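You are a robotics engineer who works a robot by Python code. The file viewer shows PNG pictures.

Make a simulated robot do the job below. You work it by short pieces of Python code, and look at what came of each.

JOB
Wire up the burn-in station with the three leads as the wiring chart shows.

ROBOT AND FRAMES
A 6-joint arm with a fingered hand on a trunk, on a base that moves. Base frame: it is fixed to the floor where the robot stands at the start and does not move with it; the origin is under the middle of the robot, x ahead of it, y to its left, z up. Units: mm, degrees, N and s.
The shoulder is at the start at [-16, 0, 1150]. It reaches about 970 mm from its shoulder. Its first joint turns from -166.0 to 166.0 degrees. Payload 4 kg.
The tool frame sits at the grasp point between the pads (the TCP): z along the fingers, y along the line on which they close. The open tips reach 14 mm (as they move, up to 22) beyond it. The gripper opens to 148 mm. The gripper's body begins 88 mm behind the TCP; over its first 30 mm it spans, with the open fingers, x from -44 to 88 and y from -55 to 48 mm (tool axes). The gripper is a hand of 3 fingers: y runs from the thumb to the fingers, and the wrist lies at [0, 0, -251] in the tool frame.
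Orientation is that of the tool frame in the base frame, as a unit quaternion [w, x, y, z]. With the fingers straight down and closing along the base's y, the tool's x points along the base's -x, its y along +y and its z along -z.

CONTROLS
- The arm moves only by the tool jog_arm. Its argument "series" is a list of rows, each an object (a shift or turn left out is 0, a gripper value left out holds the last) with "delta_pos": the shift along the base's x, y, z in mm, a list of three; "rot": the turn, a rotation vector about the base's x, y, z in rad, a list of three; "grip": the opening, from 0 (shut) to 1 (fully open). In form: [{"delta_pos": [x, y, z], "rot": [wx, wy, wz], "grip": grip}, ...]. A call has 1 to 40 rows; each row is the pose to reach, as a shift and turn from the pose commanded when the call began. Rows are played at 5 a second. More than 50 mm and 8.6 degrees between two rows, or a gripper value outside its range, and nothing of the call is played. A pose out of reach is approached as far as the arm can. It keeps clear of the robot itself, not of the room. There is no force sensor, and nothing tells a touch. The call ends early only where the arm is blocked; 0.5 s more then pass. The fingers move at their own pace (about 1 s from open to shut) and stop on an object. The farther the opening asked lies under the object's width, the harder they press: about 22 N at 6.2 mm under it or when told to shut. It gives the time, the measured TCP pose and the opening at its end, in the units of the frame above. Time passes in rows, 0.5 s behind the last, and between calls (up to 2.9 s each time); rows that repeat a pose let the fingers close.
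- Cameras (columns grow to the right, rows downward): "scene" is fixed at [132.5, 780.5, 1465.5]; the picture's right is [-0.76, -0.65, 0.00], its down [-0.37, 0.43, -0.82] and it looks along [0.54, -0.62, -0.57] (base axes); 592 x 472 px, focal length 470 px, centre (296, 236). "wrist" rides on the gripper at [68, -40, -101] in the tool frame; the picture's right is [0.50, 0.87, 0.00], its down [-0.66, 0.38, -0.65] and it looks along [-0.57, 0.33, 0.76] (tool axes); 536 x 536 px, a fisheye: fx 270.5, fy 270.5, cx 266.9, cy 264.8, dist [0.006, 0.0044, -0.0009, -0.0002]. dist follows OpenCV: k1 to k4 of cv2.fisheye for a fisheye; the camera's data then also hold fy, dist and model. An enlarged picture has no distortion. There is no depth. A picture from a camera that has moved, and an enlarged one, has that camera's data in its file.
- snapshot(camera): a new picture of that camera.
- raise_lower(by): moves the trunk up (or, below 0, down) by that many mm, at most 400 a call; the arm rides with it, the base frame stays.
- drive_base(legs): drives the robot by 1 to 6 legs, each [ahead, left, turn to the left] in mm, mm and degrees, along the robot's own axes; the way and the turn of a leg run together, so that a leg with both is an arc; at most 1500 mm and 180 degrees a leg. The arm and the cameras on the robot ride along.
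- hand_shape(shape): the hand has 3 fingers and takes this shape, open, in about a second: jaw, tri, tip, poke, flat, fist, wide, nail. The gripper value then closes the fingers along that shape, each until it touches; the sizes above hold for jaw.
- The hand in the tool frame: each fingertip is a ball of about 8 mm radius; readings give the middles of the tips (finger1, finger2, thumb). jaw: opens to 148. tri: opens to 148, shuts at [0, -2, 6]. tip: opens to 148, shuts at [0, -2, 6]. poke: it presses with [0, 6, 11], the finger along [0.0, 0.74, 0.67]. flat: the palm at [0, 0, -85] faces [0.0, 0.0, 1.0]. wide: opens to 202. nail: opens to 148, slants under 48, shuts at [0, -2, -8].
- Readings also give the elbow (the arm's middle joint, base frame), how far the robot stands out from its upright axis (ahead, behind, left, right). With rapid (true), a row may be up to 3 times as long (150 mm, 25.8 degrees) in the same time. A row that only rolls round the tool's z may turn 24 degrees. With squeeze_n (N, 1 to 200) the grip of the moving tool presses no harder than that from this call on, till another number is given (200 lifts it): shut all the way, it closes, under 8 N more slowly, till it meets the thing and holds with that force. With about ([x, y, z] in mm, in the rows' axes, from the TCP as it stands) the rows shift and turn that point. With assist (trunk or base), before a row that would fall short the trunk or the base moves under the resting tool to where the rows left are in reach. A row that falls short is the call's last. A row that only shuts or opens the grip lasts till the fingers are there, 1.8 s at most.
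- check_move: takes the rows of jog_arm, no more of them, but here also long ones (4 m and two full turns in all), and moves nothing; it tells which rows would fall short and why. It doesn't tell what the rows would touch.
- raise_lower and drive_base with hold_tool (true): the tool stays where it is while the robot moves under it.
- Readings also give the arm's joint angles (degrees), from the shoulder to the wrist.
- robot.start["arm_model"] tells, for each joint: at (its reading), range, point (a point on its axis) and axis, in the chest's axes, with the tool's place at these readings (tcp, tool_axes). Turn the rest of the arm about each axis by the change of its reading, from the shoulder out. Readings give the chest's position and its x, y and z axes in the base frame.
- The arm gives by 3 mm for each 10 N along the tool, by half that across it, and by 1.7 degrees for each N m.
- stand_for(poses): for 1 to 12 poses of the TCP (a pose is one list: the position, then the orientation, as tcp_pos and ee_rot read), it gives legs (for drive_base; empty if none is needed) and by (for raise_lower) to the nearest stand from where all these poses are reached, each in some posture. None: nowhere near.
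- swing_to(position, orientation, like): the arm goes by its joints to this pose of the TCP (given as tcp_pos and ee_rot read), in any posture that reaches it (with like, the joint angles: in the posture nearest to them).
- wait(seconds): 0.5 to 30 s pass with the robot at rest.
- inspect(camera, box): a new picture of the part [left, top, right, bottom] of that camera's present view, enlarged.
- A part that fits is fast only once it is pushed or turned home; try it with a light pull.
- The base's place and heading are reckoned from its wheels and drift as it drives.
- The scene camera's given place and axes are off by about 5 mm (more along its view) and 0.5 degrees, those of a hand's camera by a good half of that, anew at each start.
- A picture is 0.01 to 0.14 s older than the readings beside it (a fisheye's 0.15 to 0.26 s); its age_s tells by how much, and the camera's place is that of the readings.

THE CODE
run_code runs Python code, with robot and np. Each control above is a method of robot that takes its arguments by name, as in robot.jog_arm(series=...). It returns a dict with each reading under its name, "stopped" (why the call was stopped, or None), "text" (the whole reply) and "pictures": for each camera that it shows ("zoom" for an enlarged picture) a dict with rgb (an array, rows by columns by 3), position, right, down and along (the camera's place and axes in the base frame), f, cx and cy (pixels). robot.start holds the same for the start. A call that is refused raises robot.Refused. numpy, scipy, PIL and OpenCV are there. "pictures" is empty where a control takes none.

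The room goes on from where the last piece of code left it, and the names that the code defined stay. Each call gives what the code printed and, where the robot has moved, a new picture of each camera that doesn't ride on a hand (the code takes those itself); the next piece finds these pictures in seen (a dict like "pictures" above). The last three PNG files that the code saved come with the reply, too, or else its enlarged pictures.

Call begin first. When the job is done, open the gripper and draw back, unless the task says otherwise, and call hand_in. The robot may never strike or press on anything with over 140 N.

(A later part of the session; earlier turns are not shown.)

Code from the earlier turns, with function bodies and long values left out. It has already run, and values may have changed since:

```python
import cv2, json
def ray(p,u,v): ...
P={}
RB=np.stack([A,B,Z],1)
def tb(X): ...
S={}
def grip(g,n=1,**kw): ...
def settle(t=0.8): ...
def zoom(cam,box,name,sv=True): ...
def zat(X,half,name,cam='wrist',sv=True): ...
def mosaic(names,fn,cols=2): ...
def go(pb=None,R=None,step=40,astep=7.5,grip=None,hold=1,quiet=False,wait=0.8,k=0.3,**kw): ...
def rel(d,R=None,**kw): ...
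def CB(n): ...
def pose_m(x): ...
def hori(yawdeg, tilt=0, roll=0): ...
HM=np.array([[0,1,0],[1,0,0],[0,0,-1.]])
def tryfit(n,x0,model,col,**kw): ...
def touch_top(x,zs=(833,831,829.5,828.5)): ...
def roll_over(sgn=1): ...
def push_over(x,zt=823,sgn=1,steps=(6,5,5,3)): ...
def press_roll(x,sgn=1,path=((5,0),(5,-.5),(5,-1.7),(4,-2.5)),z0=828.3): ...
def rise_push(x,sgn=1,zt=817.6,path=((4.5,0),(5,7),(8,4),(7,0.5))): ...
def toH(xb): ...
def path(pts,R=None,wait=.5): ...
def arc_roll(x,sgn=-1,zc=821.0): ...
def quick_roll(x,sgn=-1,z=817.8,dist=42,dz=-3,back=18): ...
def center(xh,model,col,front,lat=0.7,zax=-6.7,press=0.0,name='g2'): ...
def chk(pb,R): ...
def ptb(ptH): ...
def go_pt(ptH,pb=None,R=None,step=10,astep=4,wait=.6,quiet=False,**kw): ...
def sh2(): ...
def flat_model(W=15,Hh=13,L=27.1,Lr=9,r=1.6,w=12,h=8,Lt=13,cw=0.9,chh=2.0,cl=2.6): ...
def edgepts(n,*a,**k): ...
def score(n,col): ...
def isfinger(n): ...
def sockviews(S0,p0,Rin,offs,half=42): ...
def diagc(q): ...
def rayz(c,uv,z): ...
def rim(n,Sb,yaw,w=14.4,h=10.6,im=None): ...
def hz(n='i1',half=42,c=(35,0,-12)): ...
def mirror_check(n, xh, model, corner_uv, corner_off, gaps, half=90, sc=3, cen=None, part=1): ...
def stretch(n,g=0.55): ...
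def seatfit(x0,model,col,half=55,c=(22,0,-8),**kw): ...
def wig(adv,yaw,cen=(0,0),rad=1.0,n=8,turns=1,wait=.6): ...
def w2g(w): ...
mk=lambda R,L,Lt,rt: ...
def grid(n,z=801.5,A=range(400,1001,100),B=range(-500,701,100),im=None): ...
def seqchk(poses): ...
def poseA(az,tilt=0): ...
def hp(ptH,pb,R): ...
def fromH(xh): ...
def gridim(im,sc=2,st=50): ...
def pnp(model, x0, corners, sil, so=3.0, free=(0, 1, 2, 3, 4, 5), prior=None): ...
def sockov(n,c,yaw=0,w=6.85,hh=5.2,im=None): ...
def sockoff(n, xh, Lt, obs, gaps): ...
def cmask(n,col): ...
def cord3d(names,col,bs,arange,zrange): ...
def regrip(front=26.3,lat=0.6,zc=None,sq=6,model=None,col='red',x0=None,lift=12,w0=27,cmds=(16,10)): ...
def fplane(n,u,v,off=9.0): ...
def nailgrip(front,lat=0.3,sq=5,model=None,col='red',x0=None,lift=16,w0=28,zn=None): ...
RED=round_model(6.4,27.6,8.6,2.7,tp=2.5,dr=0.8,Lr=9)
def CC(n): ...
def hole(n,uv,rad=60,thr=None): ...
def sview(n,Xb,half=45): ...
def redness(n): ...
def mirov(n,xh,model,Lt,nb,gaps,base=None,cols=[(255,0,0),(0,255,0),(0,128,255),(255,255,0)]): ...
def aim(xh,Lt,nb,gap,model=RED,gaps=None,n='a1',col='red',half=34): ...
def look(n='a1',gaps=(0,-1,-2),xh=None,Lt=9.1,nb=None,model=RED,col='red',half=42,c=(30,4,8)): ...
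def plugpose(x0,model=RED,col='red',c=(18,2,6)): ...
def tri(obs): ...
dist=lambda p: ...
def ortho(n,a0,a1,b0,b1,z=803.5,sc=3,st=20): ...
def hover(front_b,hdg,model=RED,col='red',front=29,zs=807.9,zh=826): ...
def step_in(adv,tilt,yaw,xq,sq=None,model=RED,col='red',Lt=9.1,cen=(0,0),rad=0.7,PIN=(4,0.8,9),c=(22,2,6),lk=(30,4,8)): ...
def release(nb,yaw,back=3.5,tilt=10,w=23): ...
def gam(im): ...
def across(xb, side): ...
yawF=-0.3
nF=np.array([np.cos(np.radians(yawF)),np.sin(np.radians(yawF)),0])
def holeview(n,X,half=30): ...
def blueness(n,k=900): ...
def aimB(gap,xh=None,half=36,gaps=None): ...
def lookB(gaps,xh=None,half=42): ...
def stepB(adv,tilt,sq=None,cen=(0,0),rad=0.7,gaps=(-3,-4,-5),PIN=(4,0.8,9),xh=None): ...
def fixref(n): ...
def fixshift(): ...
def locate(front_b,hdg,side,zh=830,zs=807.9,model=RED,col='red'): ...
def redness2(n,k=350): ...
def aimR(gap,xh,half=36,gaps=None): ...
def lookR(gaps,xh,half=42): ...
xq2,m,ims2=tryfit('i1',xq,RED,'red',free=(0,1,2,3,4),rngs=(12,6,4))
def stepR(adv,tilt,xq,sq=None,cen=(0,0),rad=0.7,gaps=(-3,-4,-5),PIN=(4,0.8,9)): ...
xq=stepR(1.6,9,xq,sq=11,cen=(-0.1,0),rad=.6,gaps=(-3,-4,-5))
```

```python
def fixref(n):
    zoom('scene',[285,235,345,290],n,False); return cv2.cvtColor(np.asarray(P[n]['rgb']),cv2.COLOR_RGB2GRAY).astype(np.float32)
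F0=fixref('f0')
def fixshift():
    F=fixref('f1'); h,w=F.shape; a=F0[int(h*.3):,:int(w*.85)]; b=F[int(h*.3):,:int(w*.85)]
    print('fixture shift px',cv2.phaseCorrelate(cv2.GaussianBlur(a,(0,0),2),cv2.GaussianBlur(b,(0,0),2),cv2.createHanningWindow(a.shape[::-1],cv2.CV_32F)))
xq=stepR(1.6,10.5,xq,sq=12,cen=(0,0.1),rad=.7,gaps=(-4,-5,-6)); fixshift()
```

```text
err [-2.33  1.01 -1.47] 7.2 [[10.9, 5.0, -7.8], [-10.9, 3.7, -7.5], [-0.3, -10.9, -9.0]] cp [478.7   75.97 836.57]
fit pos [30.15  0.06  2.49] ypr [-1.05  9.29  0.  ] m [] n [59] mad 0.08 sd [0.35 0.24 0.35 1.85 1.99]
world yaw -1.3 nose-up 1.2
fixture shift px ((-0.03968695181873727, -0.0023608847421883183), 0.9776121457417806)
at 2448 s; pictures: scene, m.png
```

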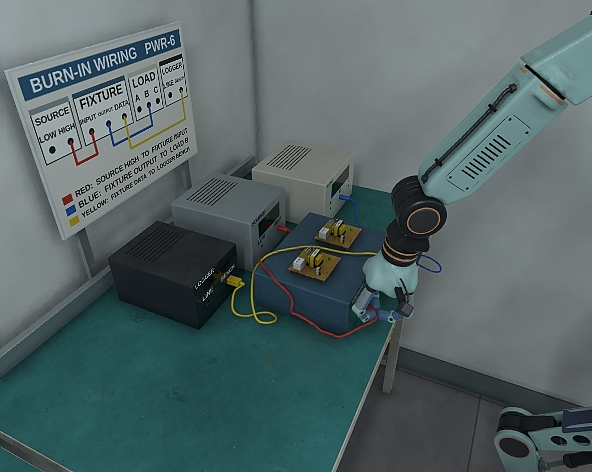

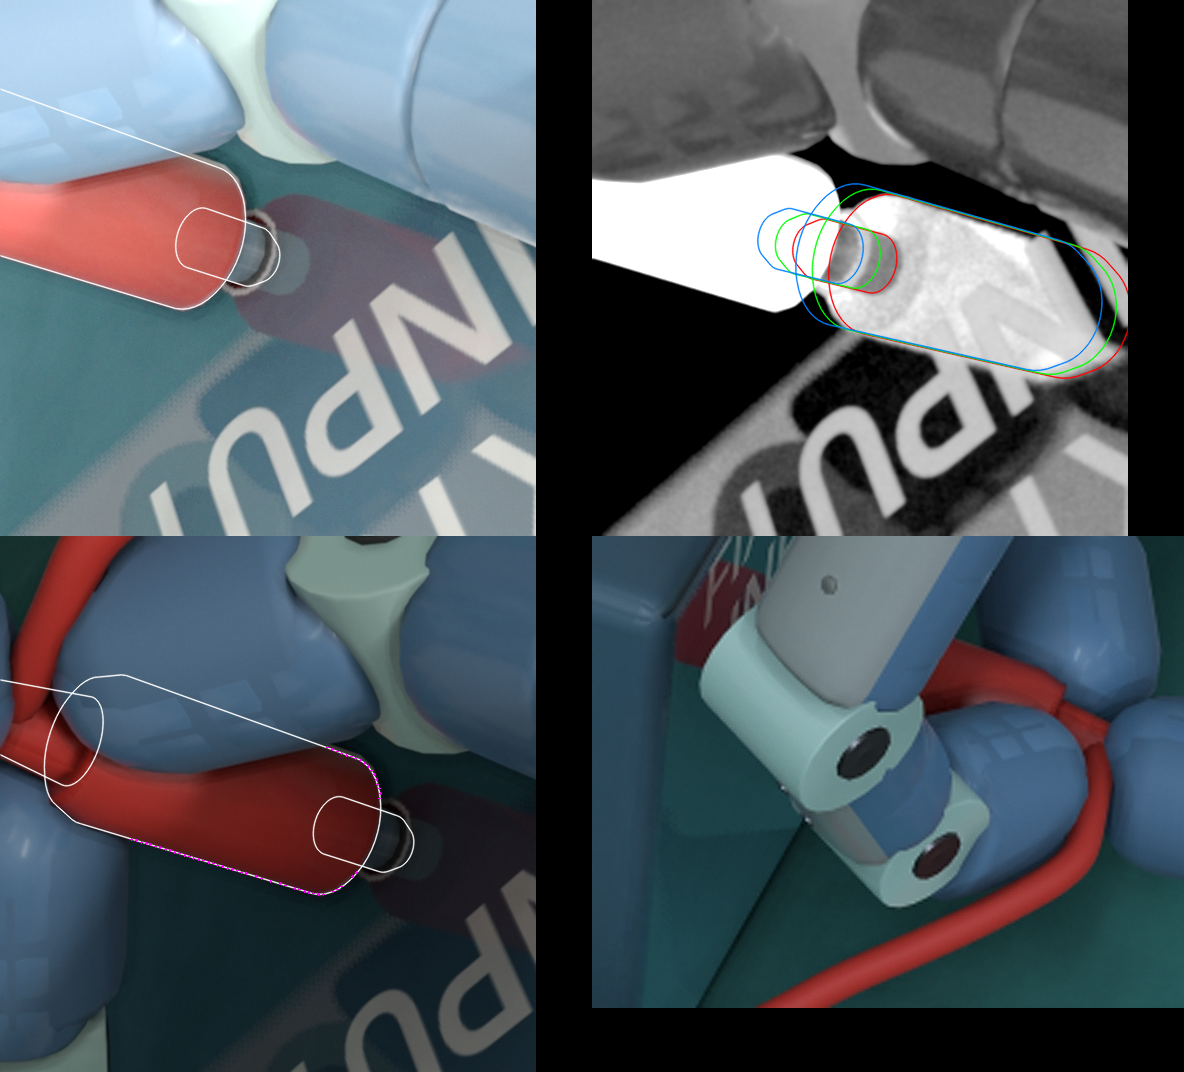

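```python
xq=stepR(1.7,11.5,xq,cen=(-0.1,0.3),rad=.7,gaps=(-4.5,-5.5,-6.5)); fixshift()
```

```text
err [-3.06  0.38 -0.84] 7.3 [[11.7, 3.4, -8.8], [-10.4, 2.9, -9.1], [-0.3, -10.9, -9.0]] cp [480.57  75.86 836.84]
fit pos [29.46  0.47  2.23] ypr [-0.86 10.4   0.  ] m [] n [61] mad 0.08 sd [0.37 0.27 0.38 1.68 1.78]
world yaw -1.1 nose-up 1.1
fixture shift px ((-0.08479728070864212, -0.01718387986460357), 0.9801183197233412)
at 2452 s; pictures: scene, m.png
```

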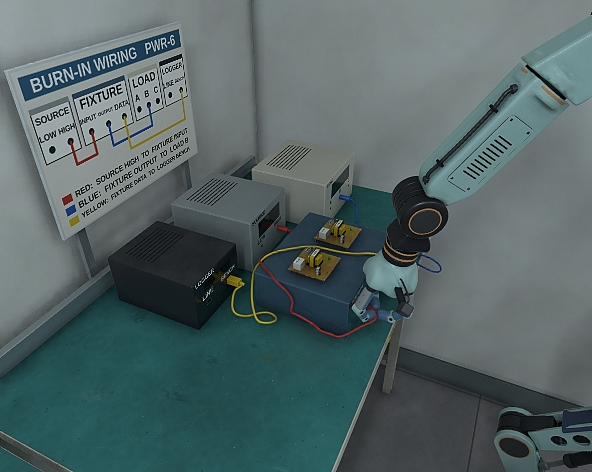

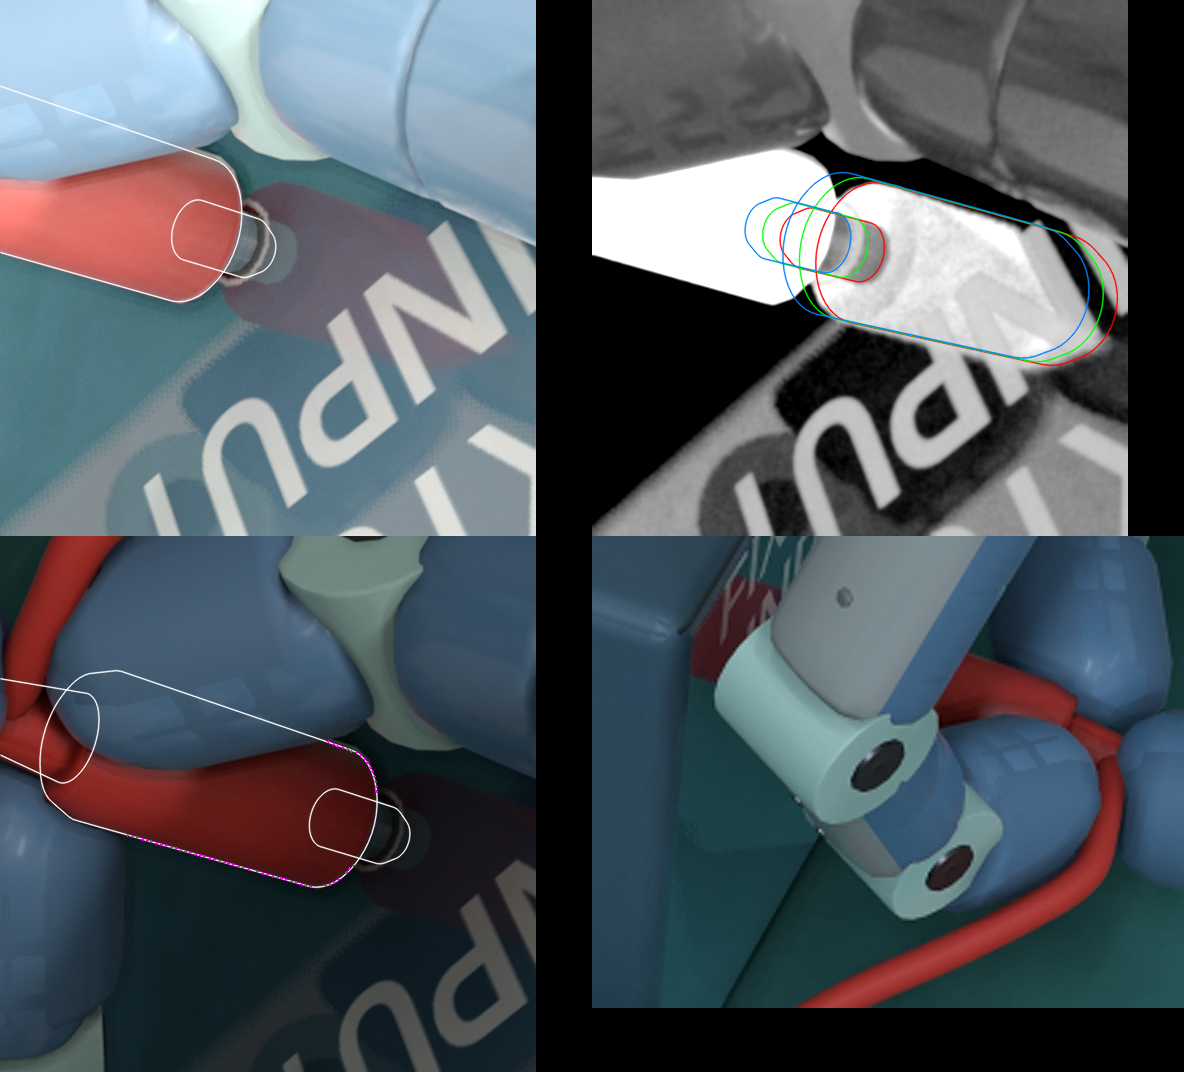

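```python
xq=stepR(1.7,12.3,xq,cen=(0,0.2),rad=.7,gaps=(-5,-6,-7)); fixshift()
```

```text
err [-3.94  1.15 -2.21] 7.3 [[11.4, 3.5, -8.4], [-10.4, 2.9, -9.1], [0.7, -12.1, -7.9]] cp [482.4   75.85 837.01]
fit pos [29.33  0.14  1.72] ypr [0.25 9.52 0.  ] m [] n [60] mad 0.09 sd [0.38 0.26 0.37 2.3  2.44]
world yaw -0.1 nose-up 2.8
fixture shift px ((-0.14034137031234195, -0.02309649572364947), 0.9819832815064324)
at 2455 s; pictures: scene, m.png
```

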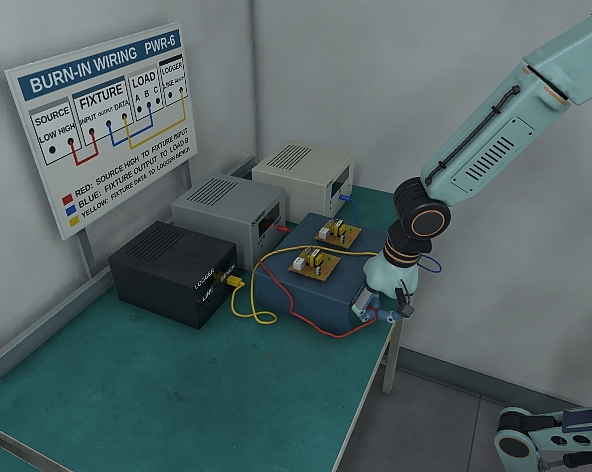

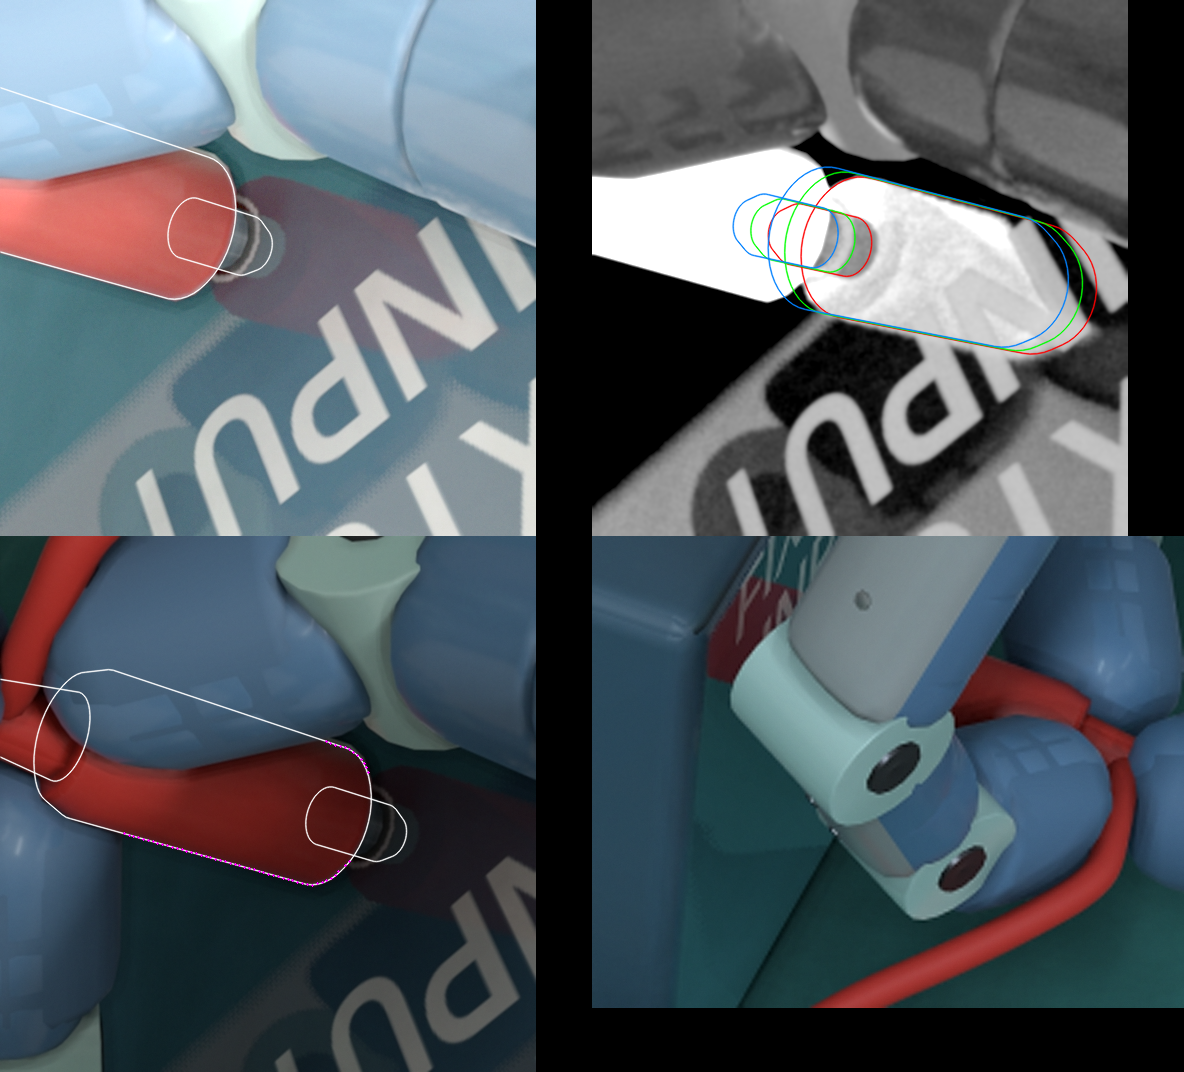

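```python
xq=stepR(1.7,13.3,xq,cen=(0,0.4),rad=.7,gaps=(-5.5,-6.5,-7.5)); fixshift()
```

```text
err [-4.84  0.57 -0.97] 7.8 [[11.7, 2.0, -8.4], [-10.4, 2.9, -9.1], [0.7, -12.1, -7.9]] cp [484.27  75.84 837.37]
fit pos [28.81  0.29  1.24] ypr [ 0.7 10.3  0. ] m [] n [56] mad 0.08 sd [0.47 0.36 0.5  2.16 2.26]
world yaw 0.4 nose-up 3.0
fixture shift px ((-0.2100879821853141, -0.032853783495284006), 0.9866209485464625)
at 2458 s; pictures: scene, m.png
```

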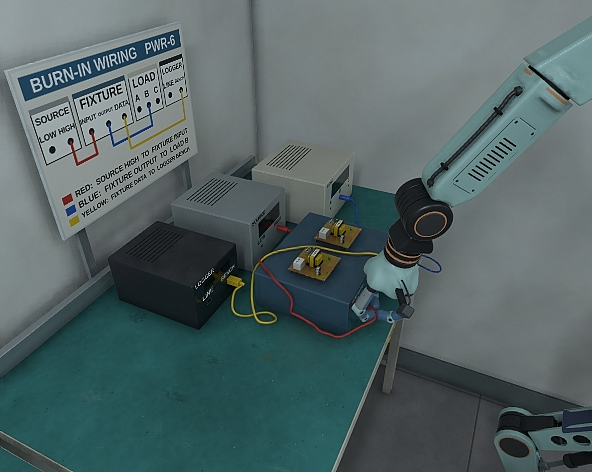

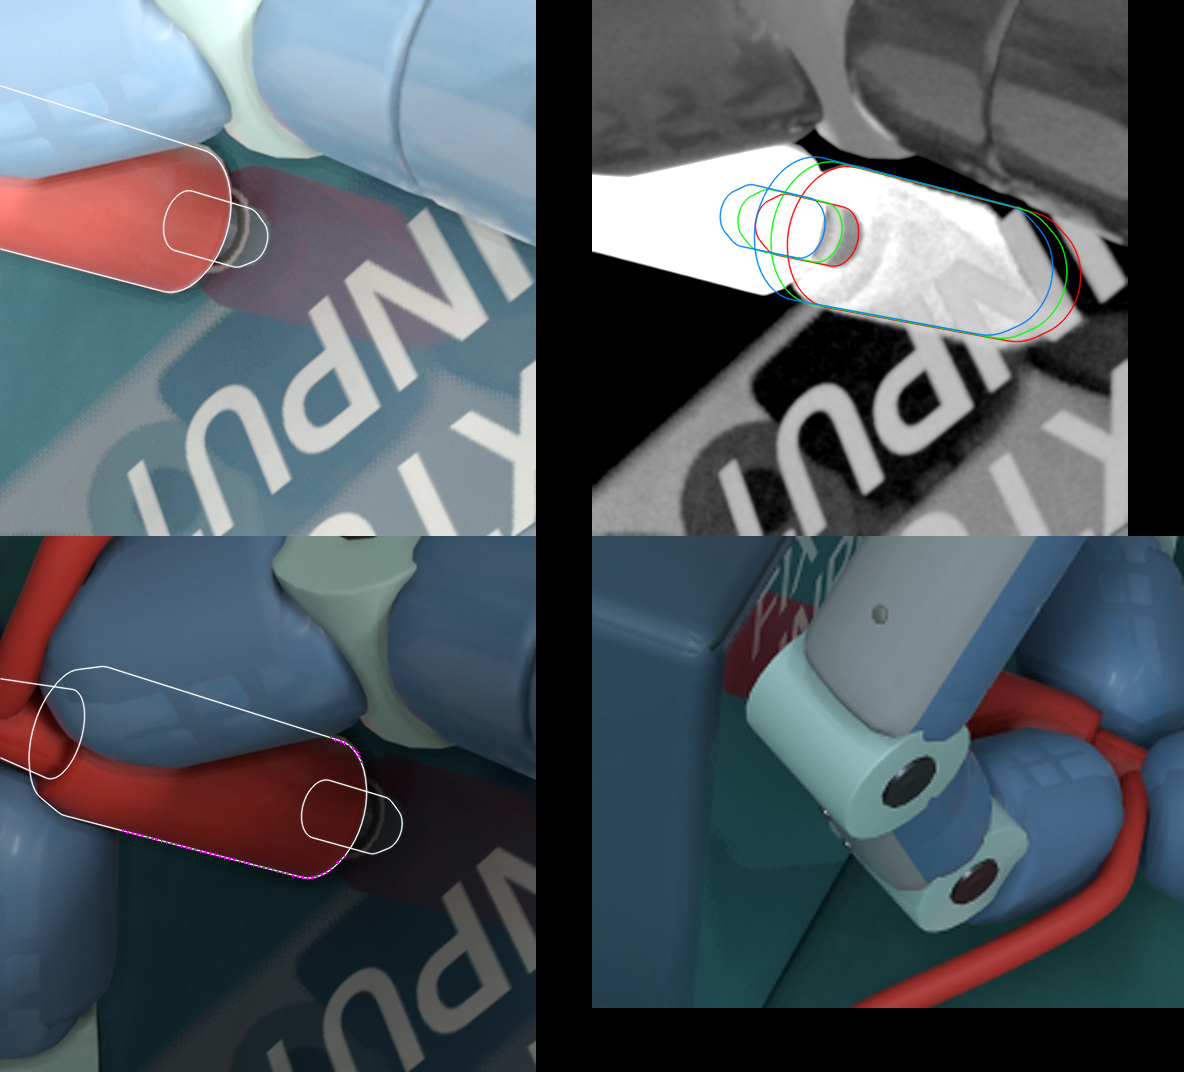

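```python
xq=stepR(1.5,14.3,xq,cen=(0,0.3),rad=.7,gaps=(-7,-8,-9)); fixshift()
```

```text
err [-4.82  1.03 -1.14] 7.6 [[11.7, 2.0, -8.4], [-10.7, 1.8, -9.4], [0.7, -12.1, -7.9]] cp [485.94  75.83 837.64]
fit pos [28.28  0.63  1.35] ypr [ 1.45 10.25  0.  ] m [] n [52] mad 0.04 sd [0.52 0.36 0.51 2.52 2.62]
world yaw 1.1 nose-up 4.0
fixture shift px ((-0.27327995747299383, -0.050350815150693506), 0.9902942462099923)
at 2461 s; pictures: scene, m.png
```

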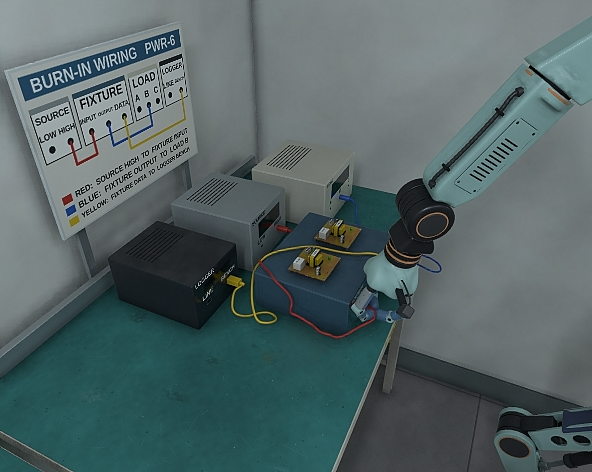

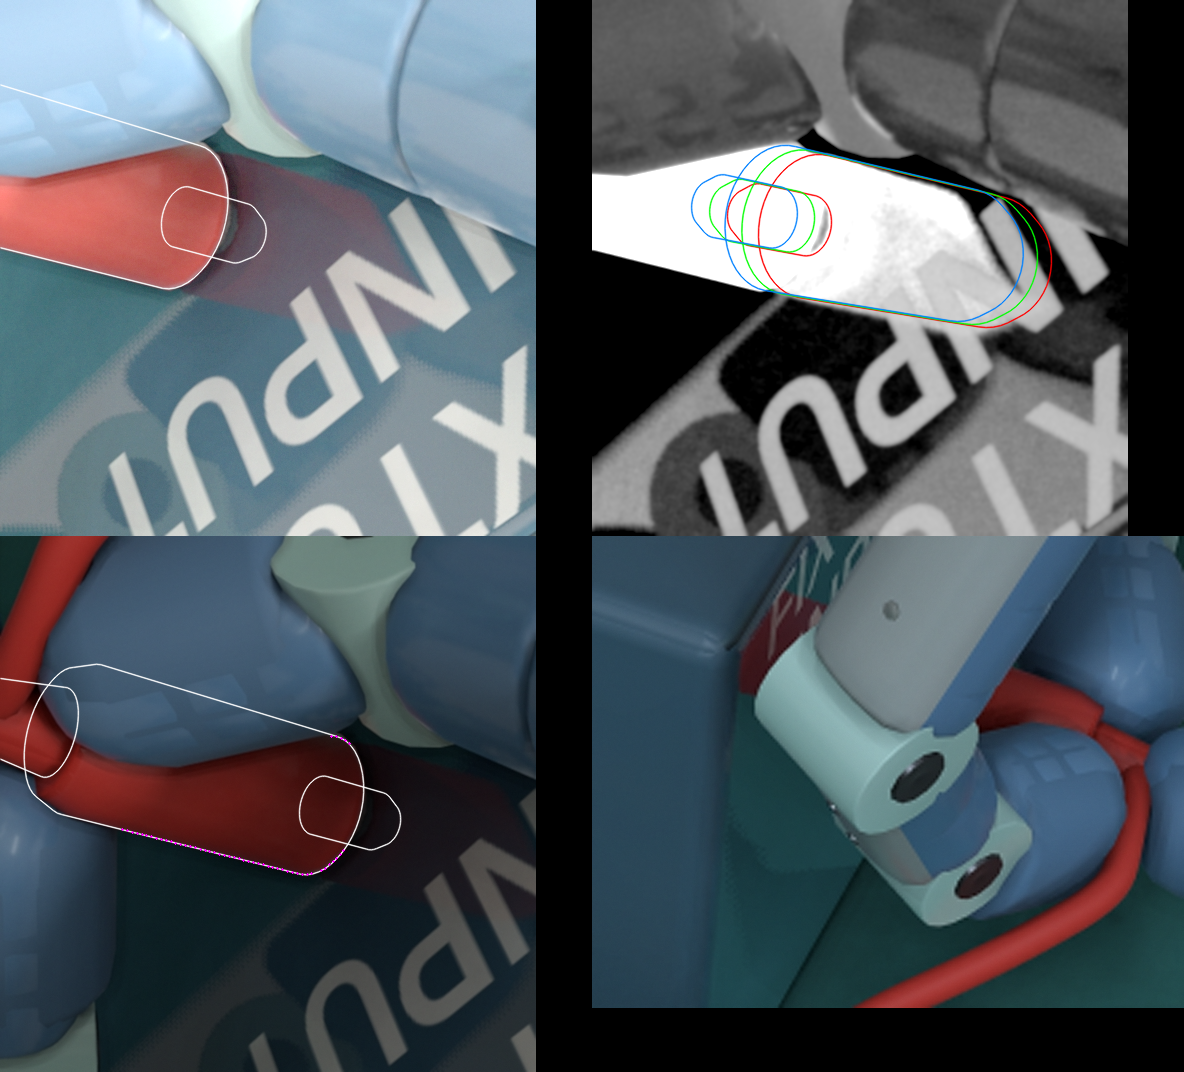

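```python
xq=stepR(1.6,15,xq,cen=(0,0.2),rad=.6,gaps=(-8,-9)); fixshift()
```

```text
err [-4.06  0.96 -0.92] 7.7 [[11.0, 1.8, -8.9], [-10.7, 1.8, -9.4], [0.7, -12.1, -7.9]] cp [487.66  75.82 837.82]
fit pos [12.43 17.85 23.21] ypr [8.64 3.02 0.  ] m [] n [47] mad 0.04 sd [0.87 1.21 1.49 2.76 3.02]
world yaw 8.5 nose-up 11.8
fixture shift px ((-0.33067653098248684, -0.06822601264636319), 0.9975669397248162)
at 2464 s; pictures: scene, m.png
```

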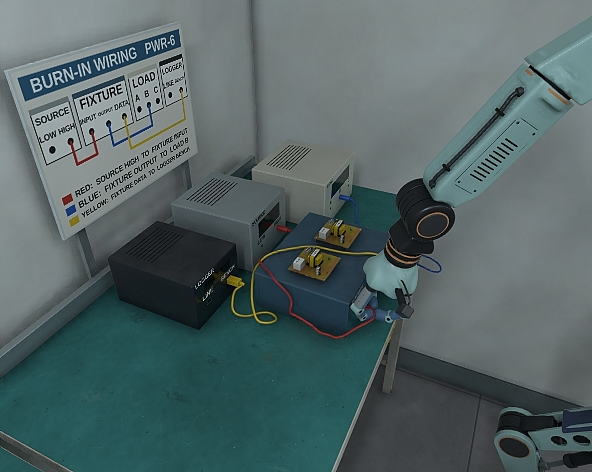

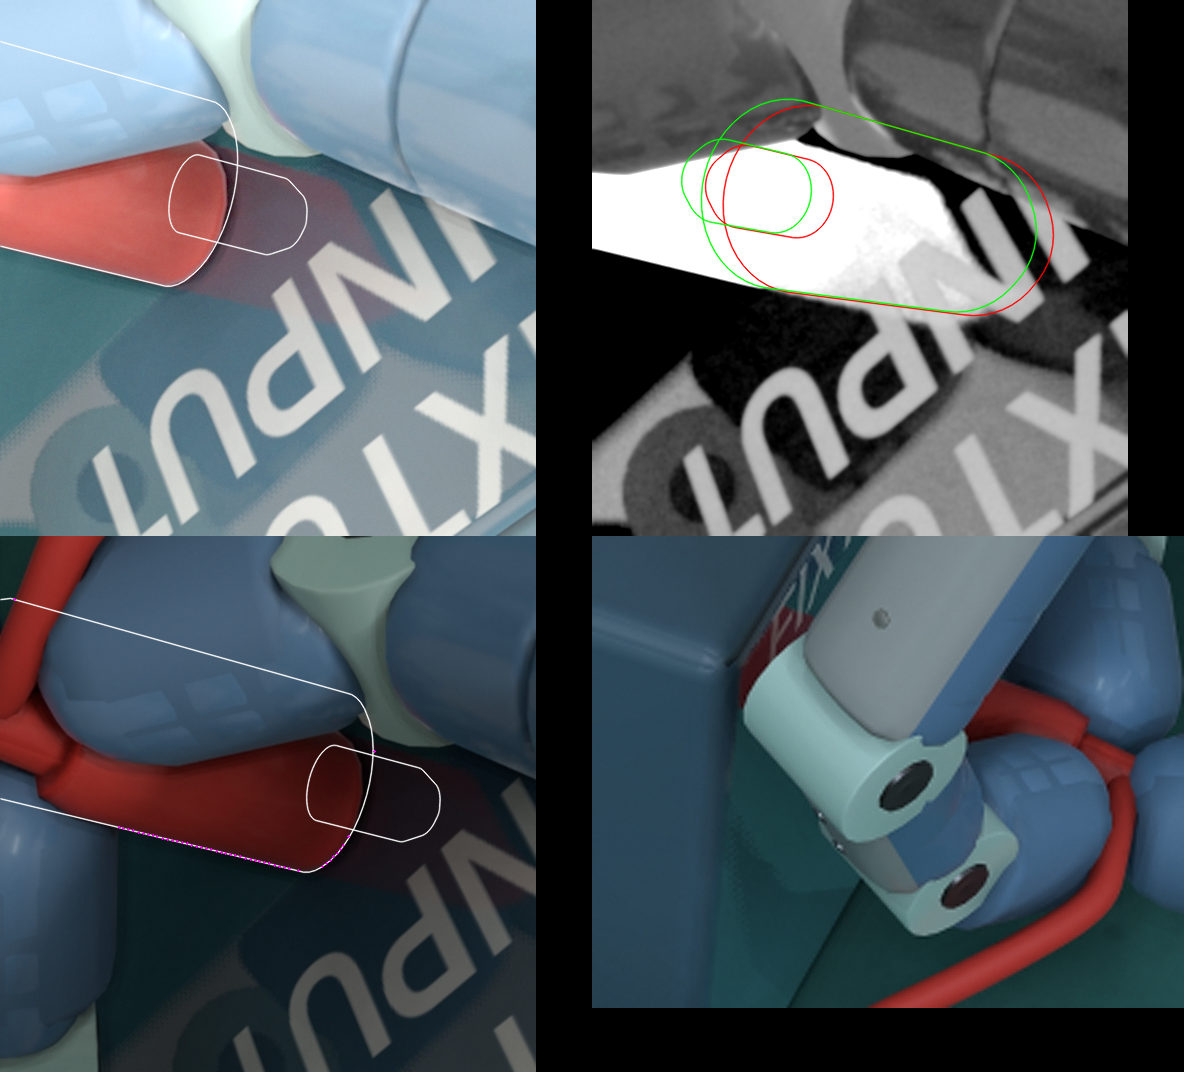

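```python
hz('a1',42,(32,4,8)); A0=stretch('a1').copy()
r=wig(1.0,yawF,rad=.4,wait=.8); print(tb(S['p'])-tb(S['cp']))
hz('a1',42,(32,4,8)); A1=stretch('a1').copy()
r=rel(0.8*nF,step=1,wait=.8,quiet=True); print(tb(S['p'])-tb(S['cp']))
hz('a1',42,(32,4,8)); A2=stretch('a1').copy()
mosaic([np.dstack([A0[...,0],A1[...,0],A1[...,0]]),np.dstack([A1[...,0],A2[...,0],A2[...,0]]),A2,redness2('a1',200)],'m.png',2); fixshift()
```

```text
[-4.88  0.49 -0.72]
[-5.53  0.66 -0.92]
fixture shift px ((-0.4065363586167905, -0.0973296516486073), 1.0045502450731065)
at 2468 s; pictures: scene, m.png
```

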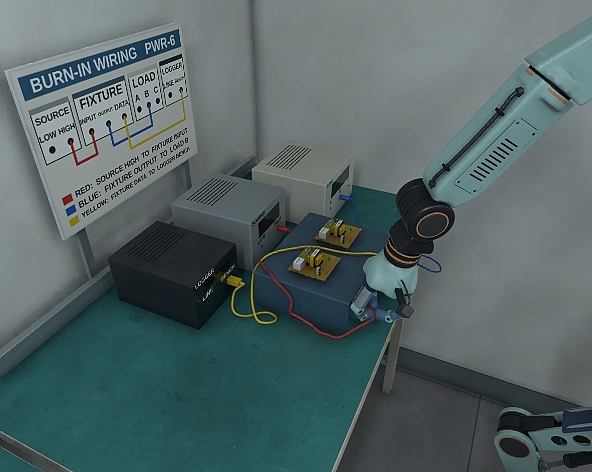

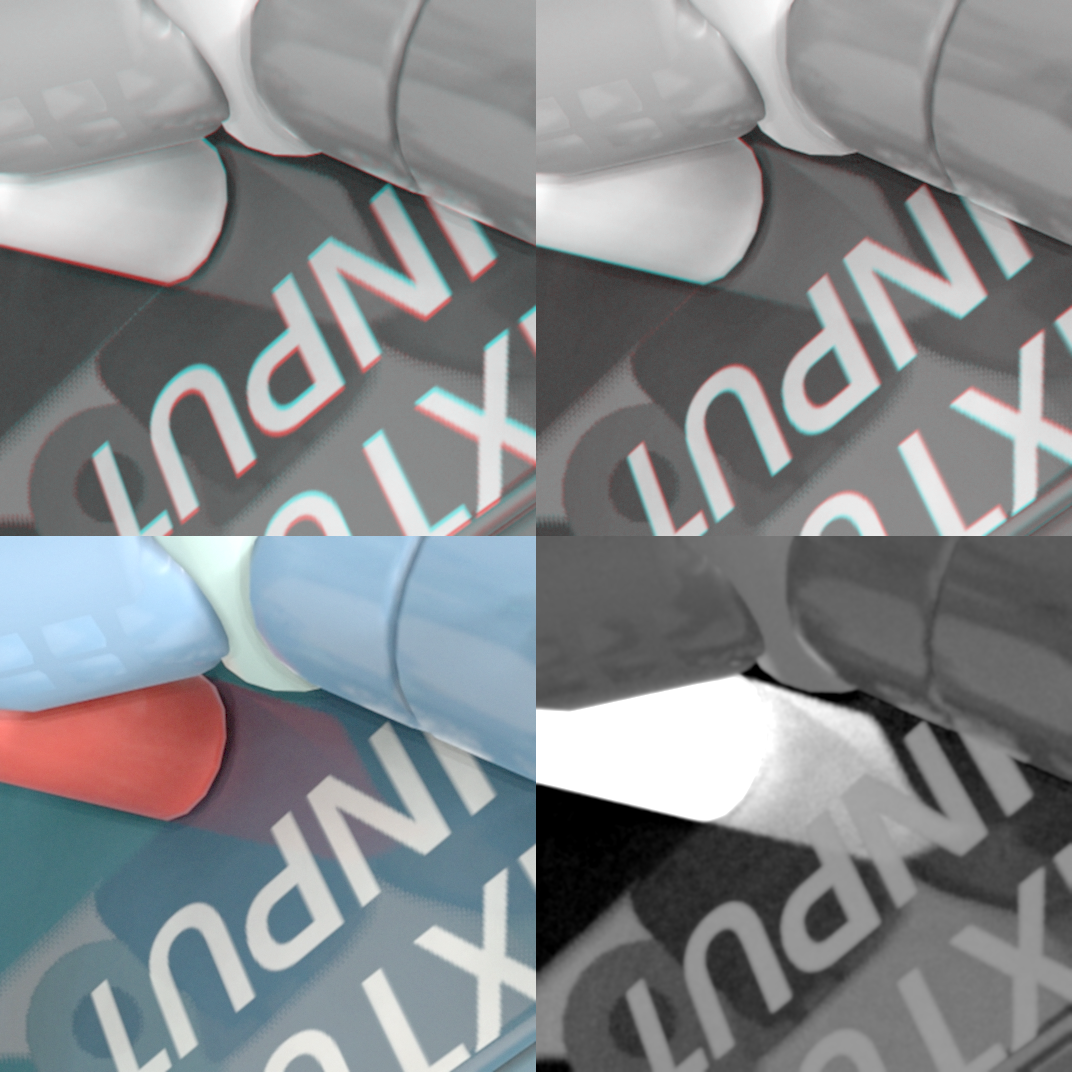

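```python
r=rel(-5.3*nF,step=1,wait=.5,quiet=True); print(tb(S['p'])-tb(S['cp']))
grip(15/148,2); r=go(tb(S['cp'])-5*nF,hori(yawF,11),step=2,astep=2,wait=0,quiet=True,k=0)
grip(23/148,2); r=settle(.5); print(r['width'],tb(S['p']),tb(S['p'])-tb(S['cp']))
hz('a1',70,(20,3,3)); zat(ptb([15,0,5]),30,'s1','scene',False)
mosaic([stretch('a1'),P['s1']['rgb']],'m.png',2)
```

```text
[-1.18  0.59 -0.62]
23.1 [478.24  75.5  836.6 ] [-0.92 -0.36 -1.22]
at 2474 s; pictures: scene, m.png
```

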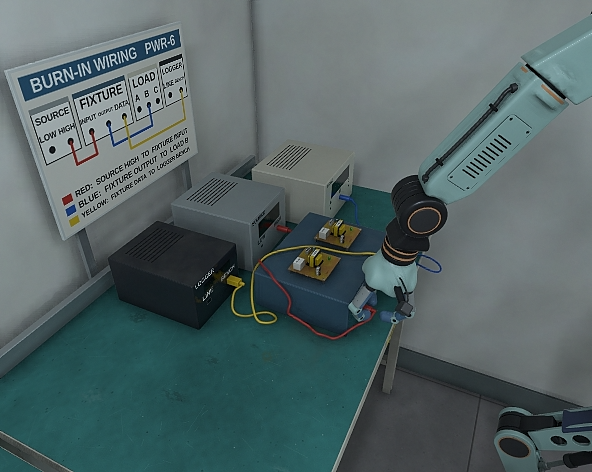

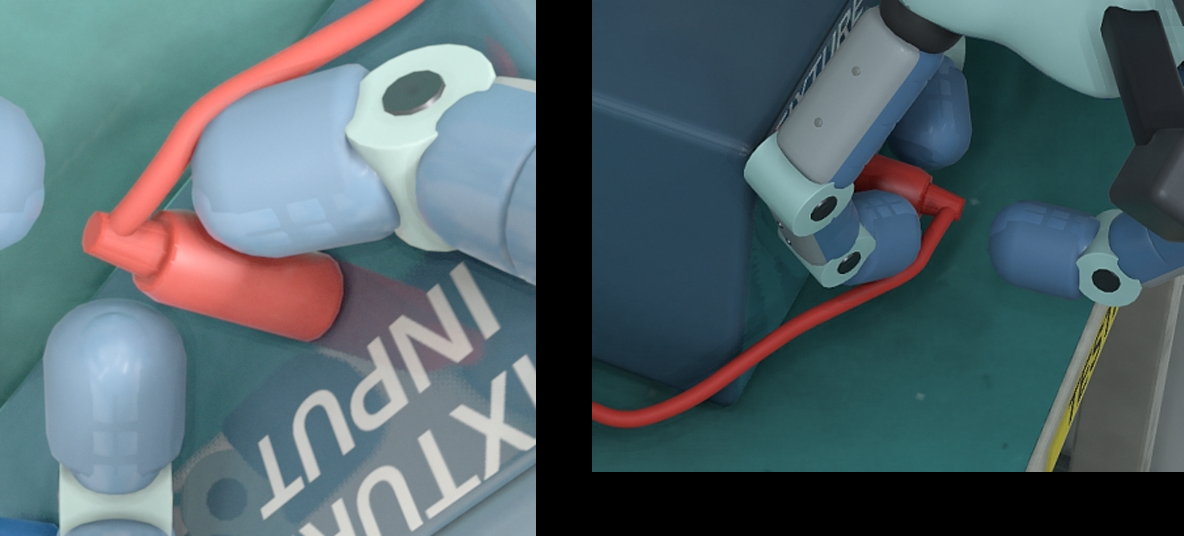

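```python
r=rel([-1,0,12],step=3,wait=.5,quiet=True); print(tb(S['p'])-tb(S['cp']))
zat([485,85,846],30,'s1','scene',False); ims=[P['s1']['rgb']]
r=rel([-2,0,14],step=3,wait=.5,quiet=True); print(tb(S['p'])-tb(S['cp']))
zat([485,85,846],30,'s2','scene',False); ims.append(P['s2']['rgb'])
mosaic(ims,'m.png',2)
```

```text
[ 0.99 -0.1  -1.62]
[ 0.06  0.22 -0.42]
at 2478 s; pictures: scene, m.png
```

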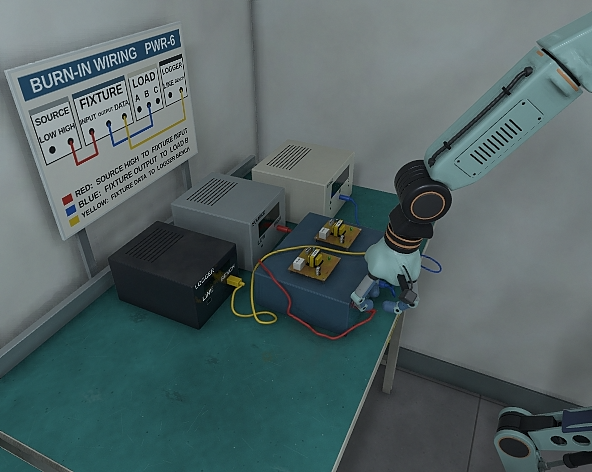

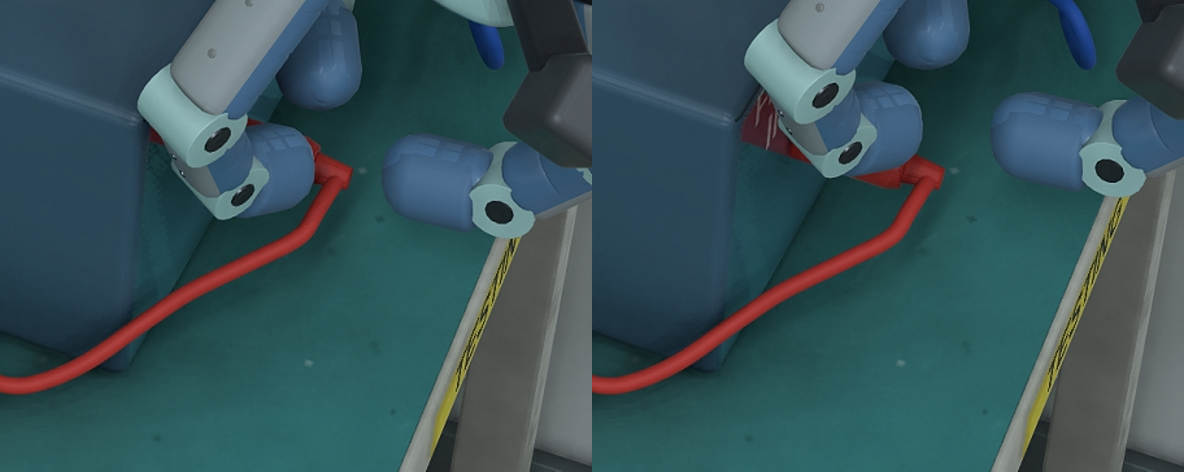

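```python
r=rel([-15,0,50],step=12,wait=0,quiet=True)
r=go([400,-60,1080],hori(0,0),step=30,wait=1.0,k=0)
boxes={'INPUT':(366,309),'OUTPUT':(381,284),'DATA':(391,262),'HIGH':(282,229),'LOADB':(344,197),'BENCH':(233,281)}
ims=[]
for k,(u,v) in boxes.items():
    zoom('scene',[u-20,v-16,u+20,v+16],'z'+k,False); im=stretch('z'+k,0.7); cv2.putText(im,k,(10,25),0,.8,(255,255,255),2); ims.append(im)
mosaic(ims,'m.png',3)
```

```text
t 2482.7 tcp [ 398.    -58.47 1079.1 ] err [-2.    1.53 -0.9 ] rot err [-0.16  0.02  0.26] y [ 1.  0. -0.] z [-0. -0. -1.] w 22.6 stop None J [2.2, -5.1, 0.0, 105.9, 0.3, 68.9, -2.1]
at 2483 s; pictures: scene, m.png
```

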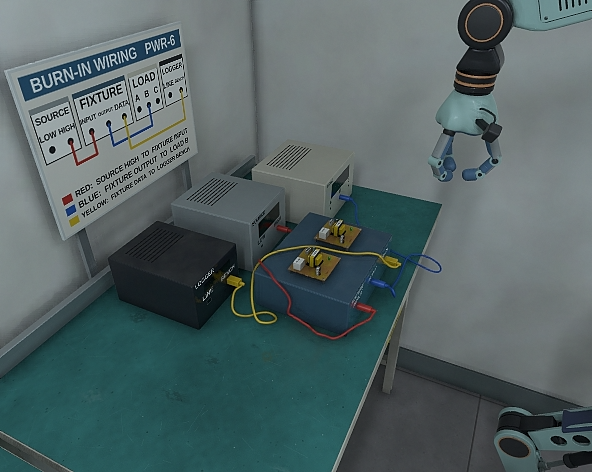

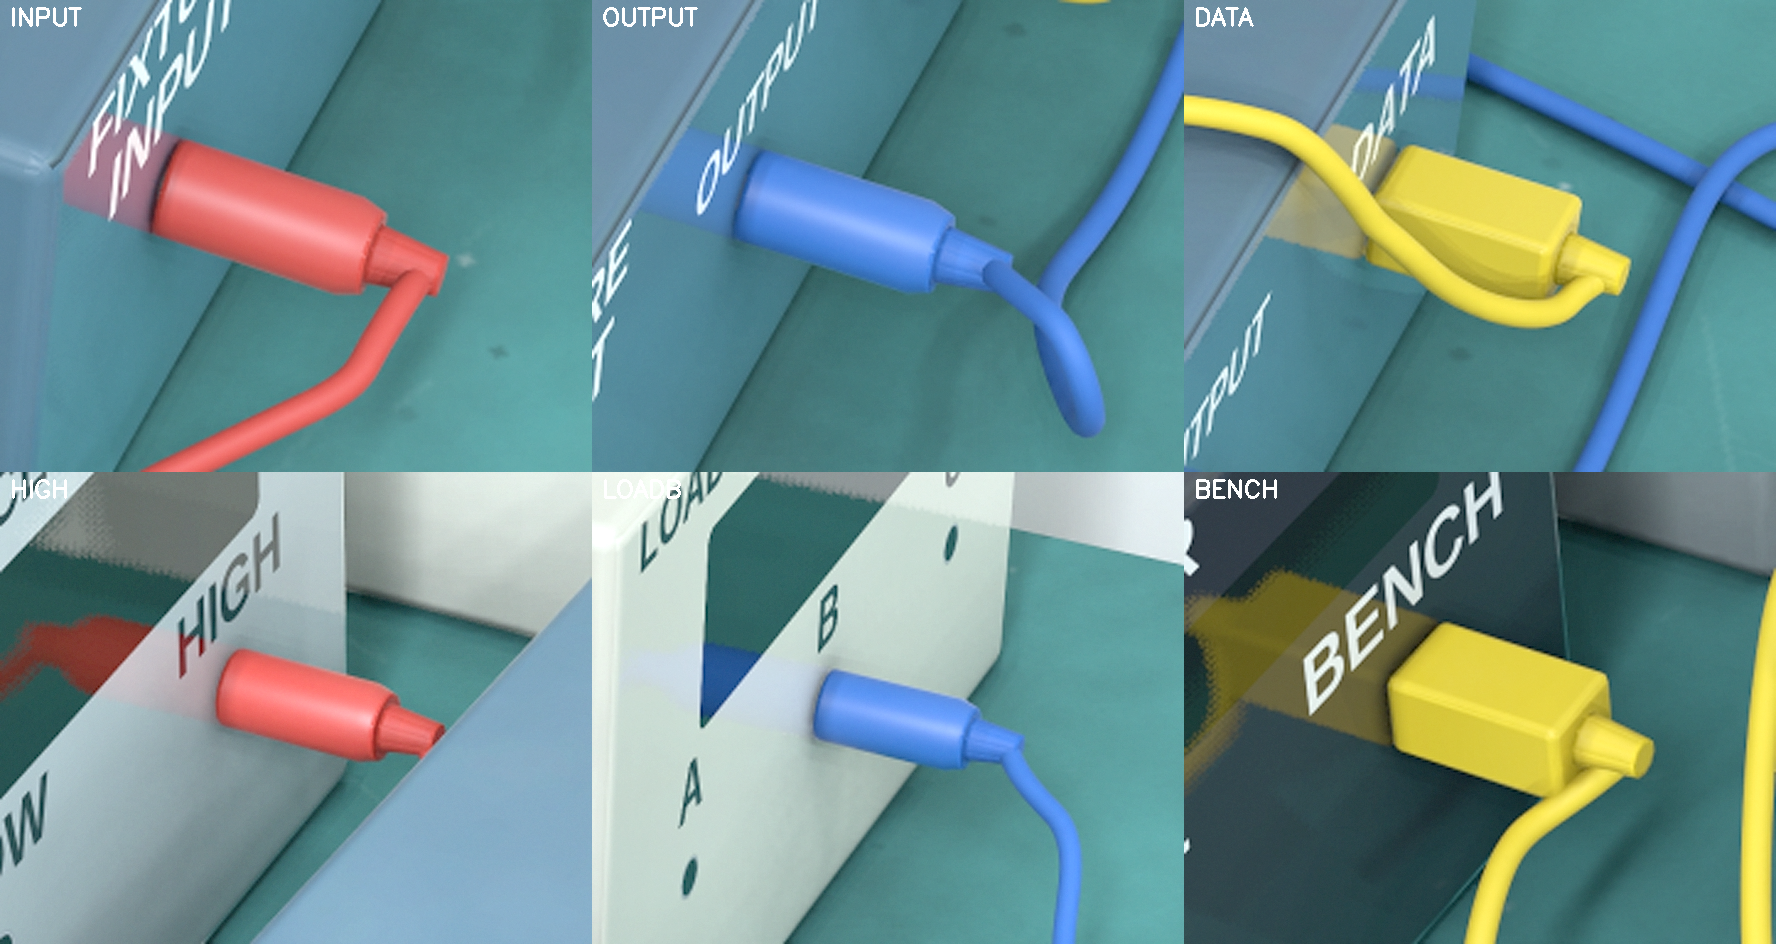

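```python
ims=[]
for k,b in (('DATA',-83),('OUTPUT',-2.5),('INPUT',76)):
    go([507+40-6,b-68,960],hori(0,0),step=30,wait=1.0,quiet=True,k=0)
    uv=sview('t'+k,[497,b,846],40); im=stretch('t'+k,0.6); cv2.putText(im,k,(10,25),0,.8,(255,255,255),2); ims.append(im)
    uv=sview('u'+k,[505,b,846],20); im=stretch('u'+k,0.6); ims.append(im)
mosaic([ims[0],ims[2],ims[4],ims[1],ims[3],ims[5]],'m.png',3)
```

```text
at 2490 s; pictures: scene, m.png
```

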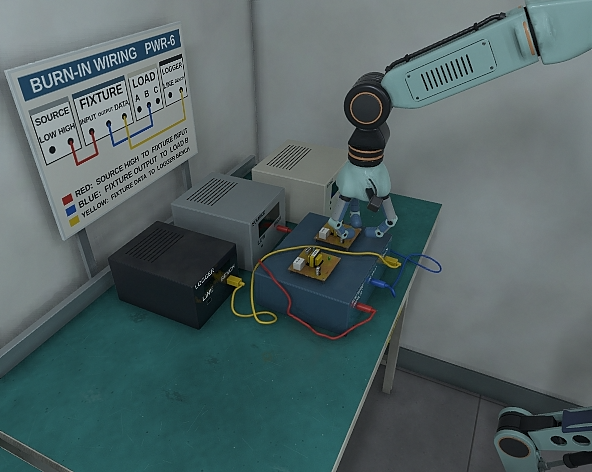

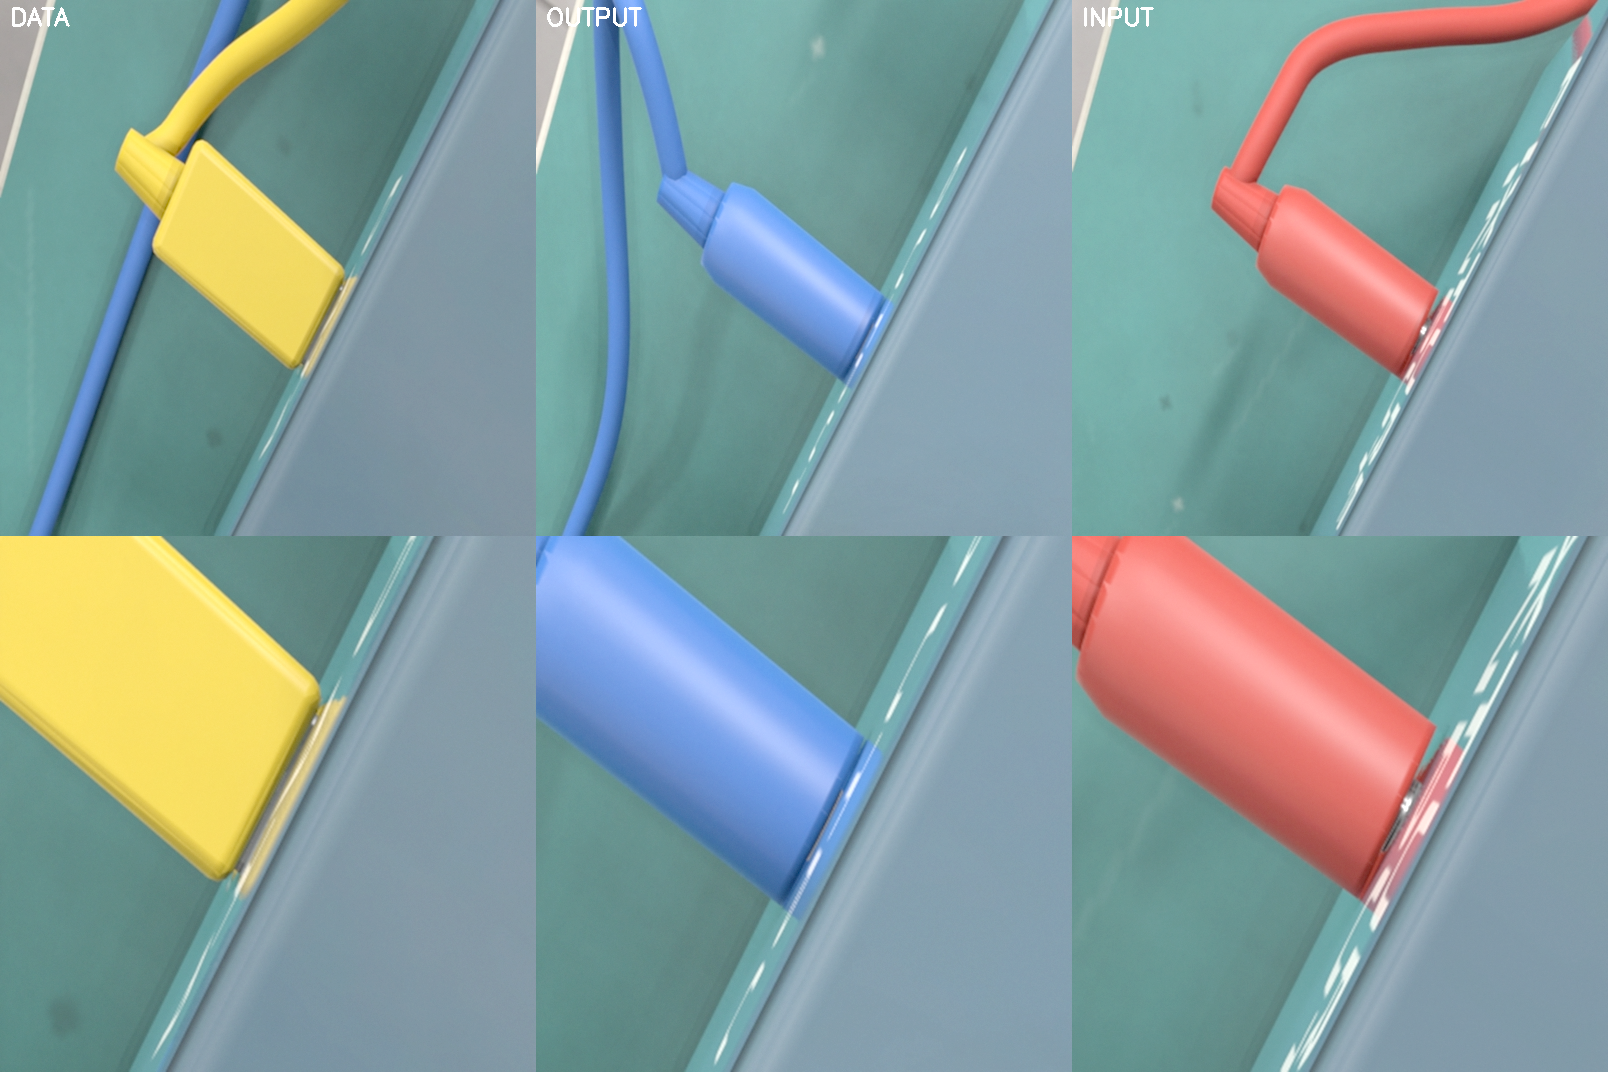

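```python
def onz(n,uv,z=846):
    c=CB(n); o,d=ray(c,*uv); return o+d*(z-o[2])/d[2]
for k,uv in (('INPUT',(165,188)),('OUTPUT',(748-592,195)),('DATA',(1385-1184,205)),('HIGH',(228,686-472)),('LOADB',(822-592,702-472)),('BENCH',(1415-1184,685-472))):
    print(k,onz('z'+k,uv))
```

```text
INPUT [510.46  73.82 846.  ]
OUTPUT [507.57  -6.08 846.  ]
DATA [503.7  -85.07 846.  ]
HIGH [766.93 -98.52 846.  ]
LOADB [ 686.1  -295.83  846.  ]
BENCH [770.73 111.25 846.  ]
at 2490 s; pictures: none, as the robot has not moved
```

```python
tg={'HIGH':(766,-98.5),'LOADB':(685.5,-296),'BENCH':(770,111)}
Rq=hori(-120,0)
for k,(a,b) in tg.items():
    print(k,chk([a-8-79,b,985],Rq)[:300])
```

```text
HIGH every row is in reach
fingertips at the last pose, as now bent (base frame): [[694.0, 80.0, 992.0], [661.0, 88.0, 992.0], [685.0, 112.0, 992.0]]
LOADB every row is in reach
fingertips at the last pose, as now bent (base frame): [[671.0, -132.0, 992.0], [638.0, -124.0, 992.0], [662.0, -100.0, 992.0]]
BENCH would fall short: row 1 (row 1: the arm is stretched; short by 12.0 mm and 7.0 degrees; the last pose is in reach with the trunk moved by 50.0 mm; with assist the robot looks for a place from which the rows are in reach)
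fingertips at the last pose, as now bent (base frame): [[640.0, 282.0, 992.0],
at 2490 s; pictures: scene
```

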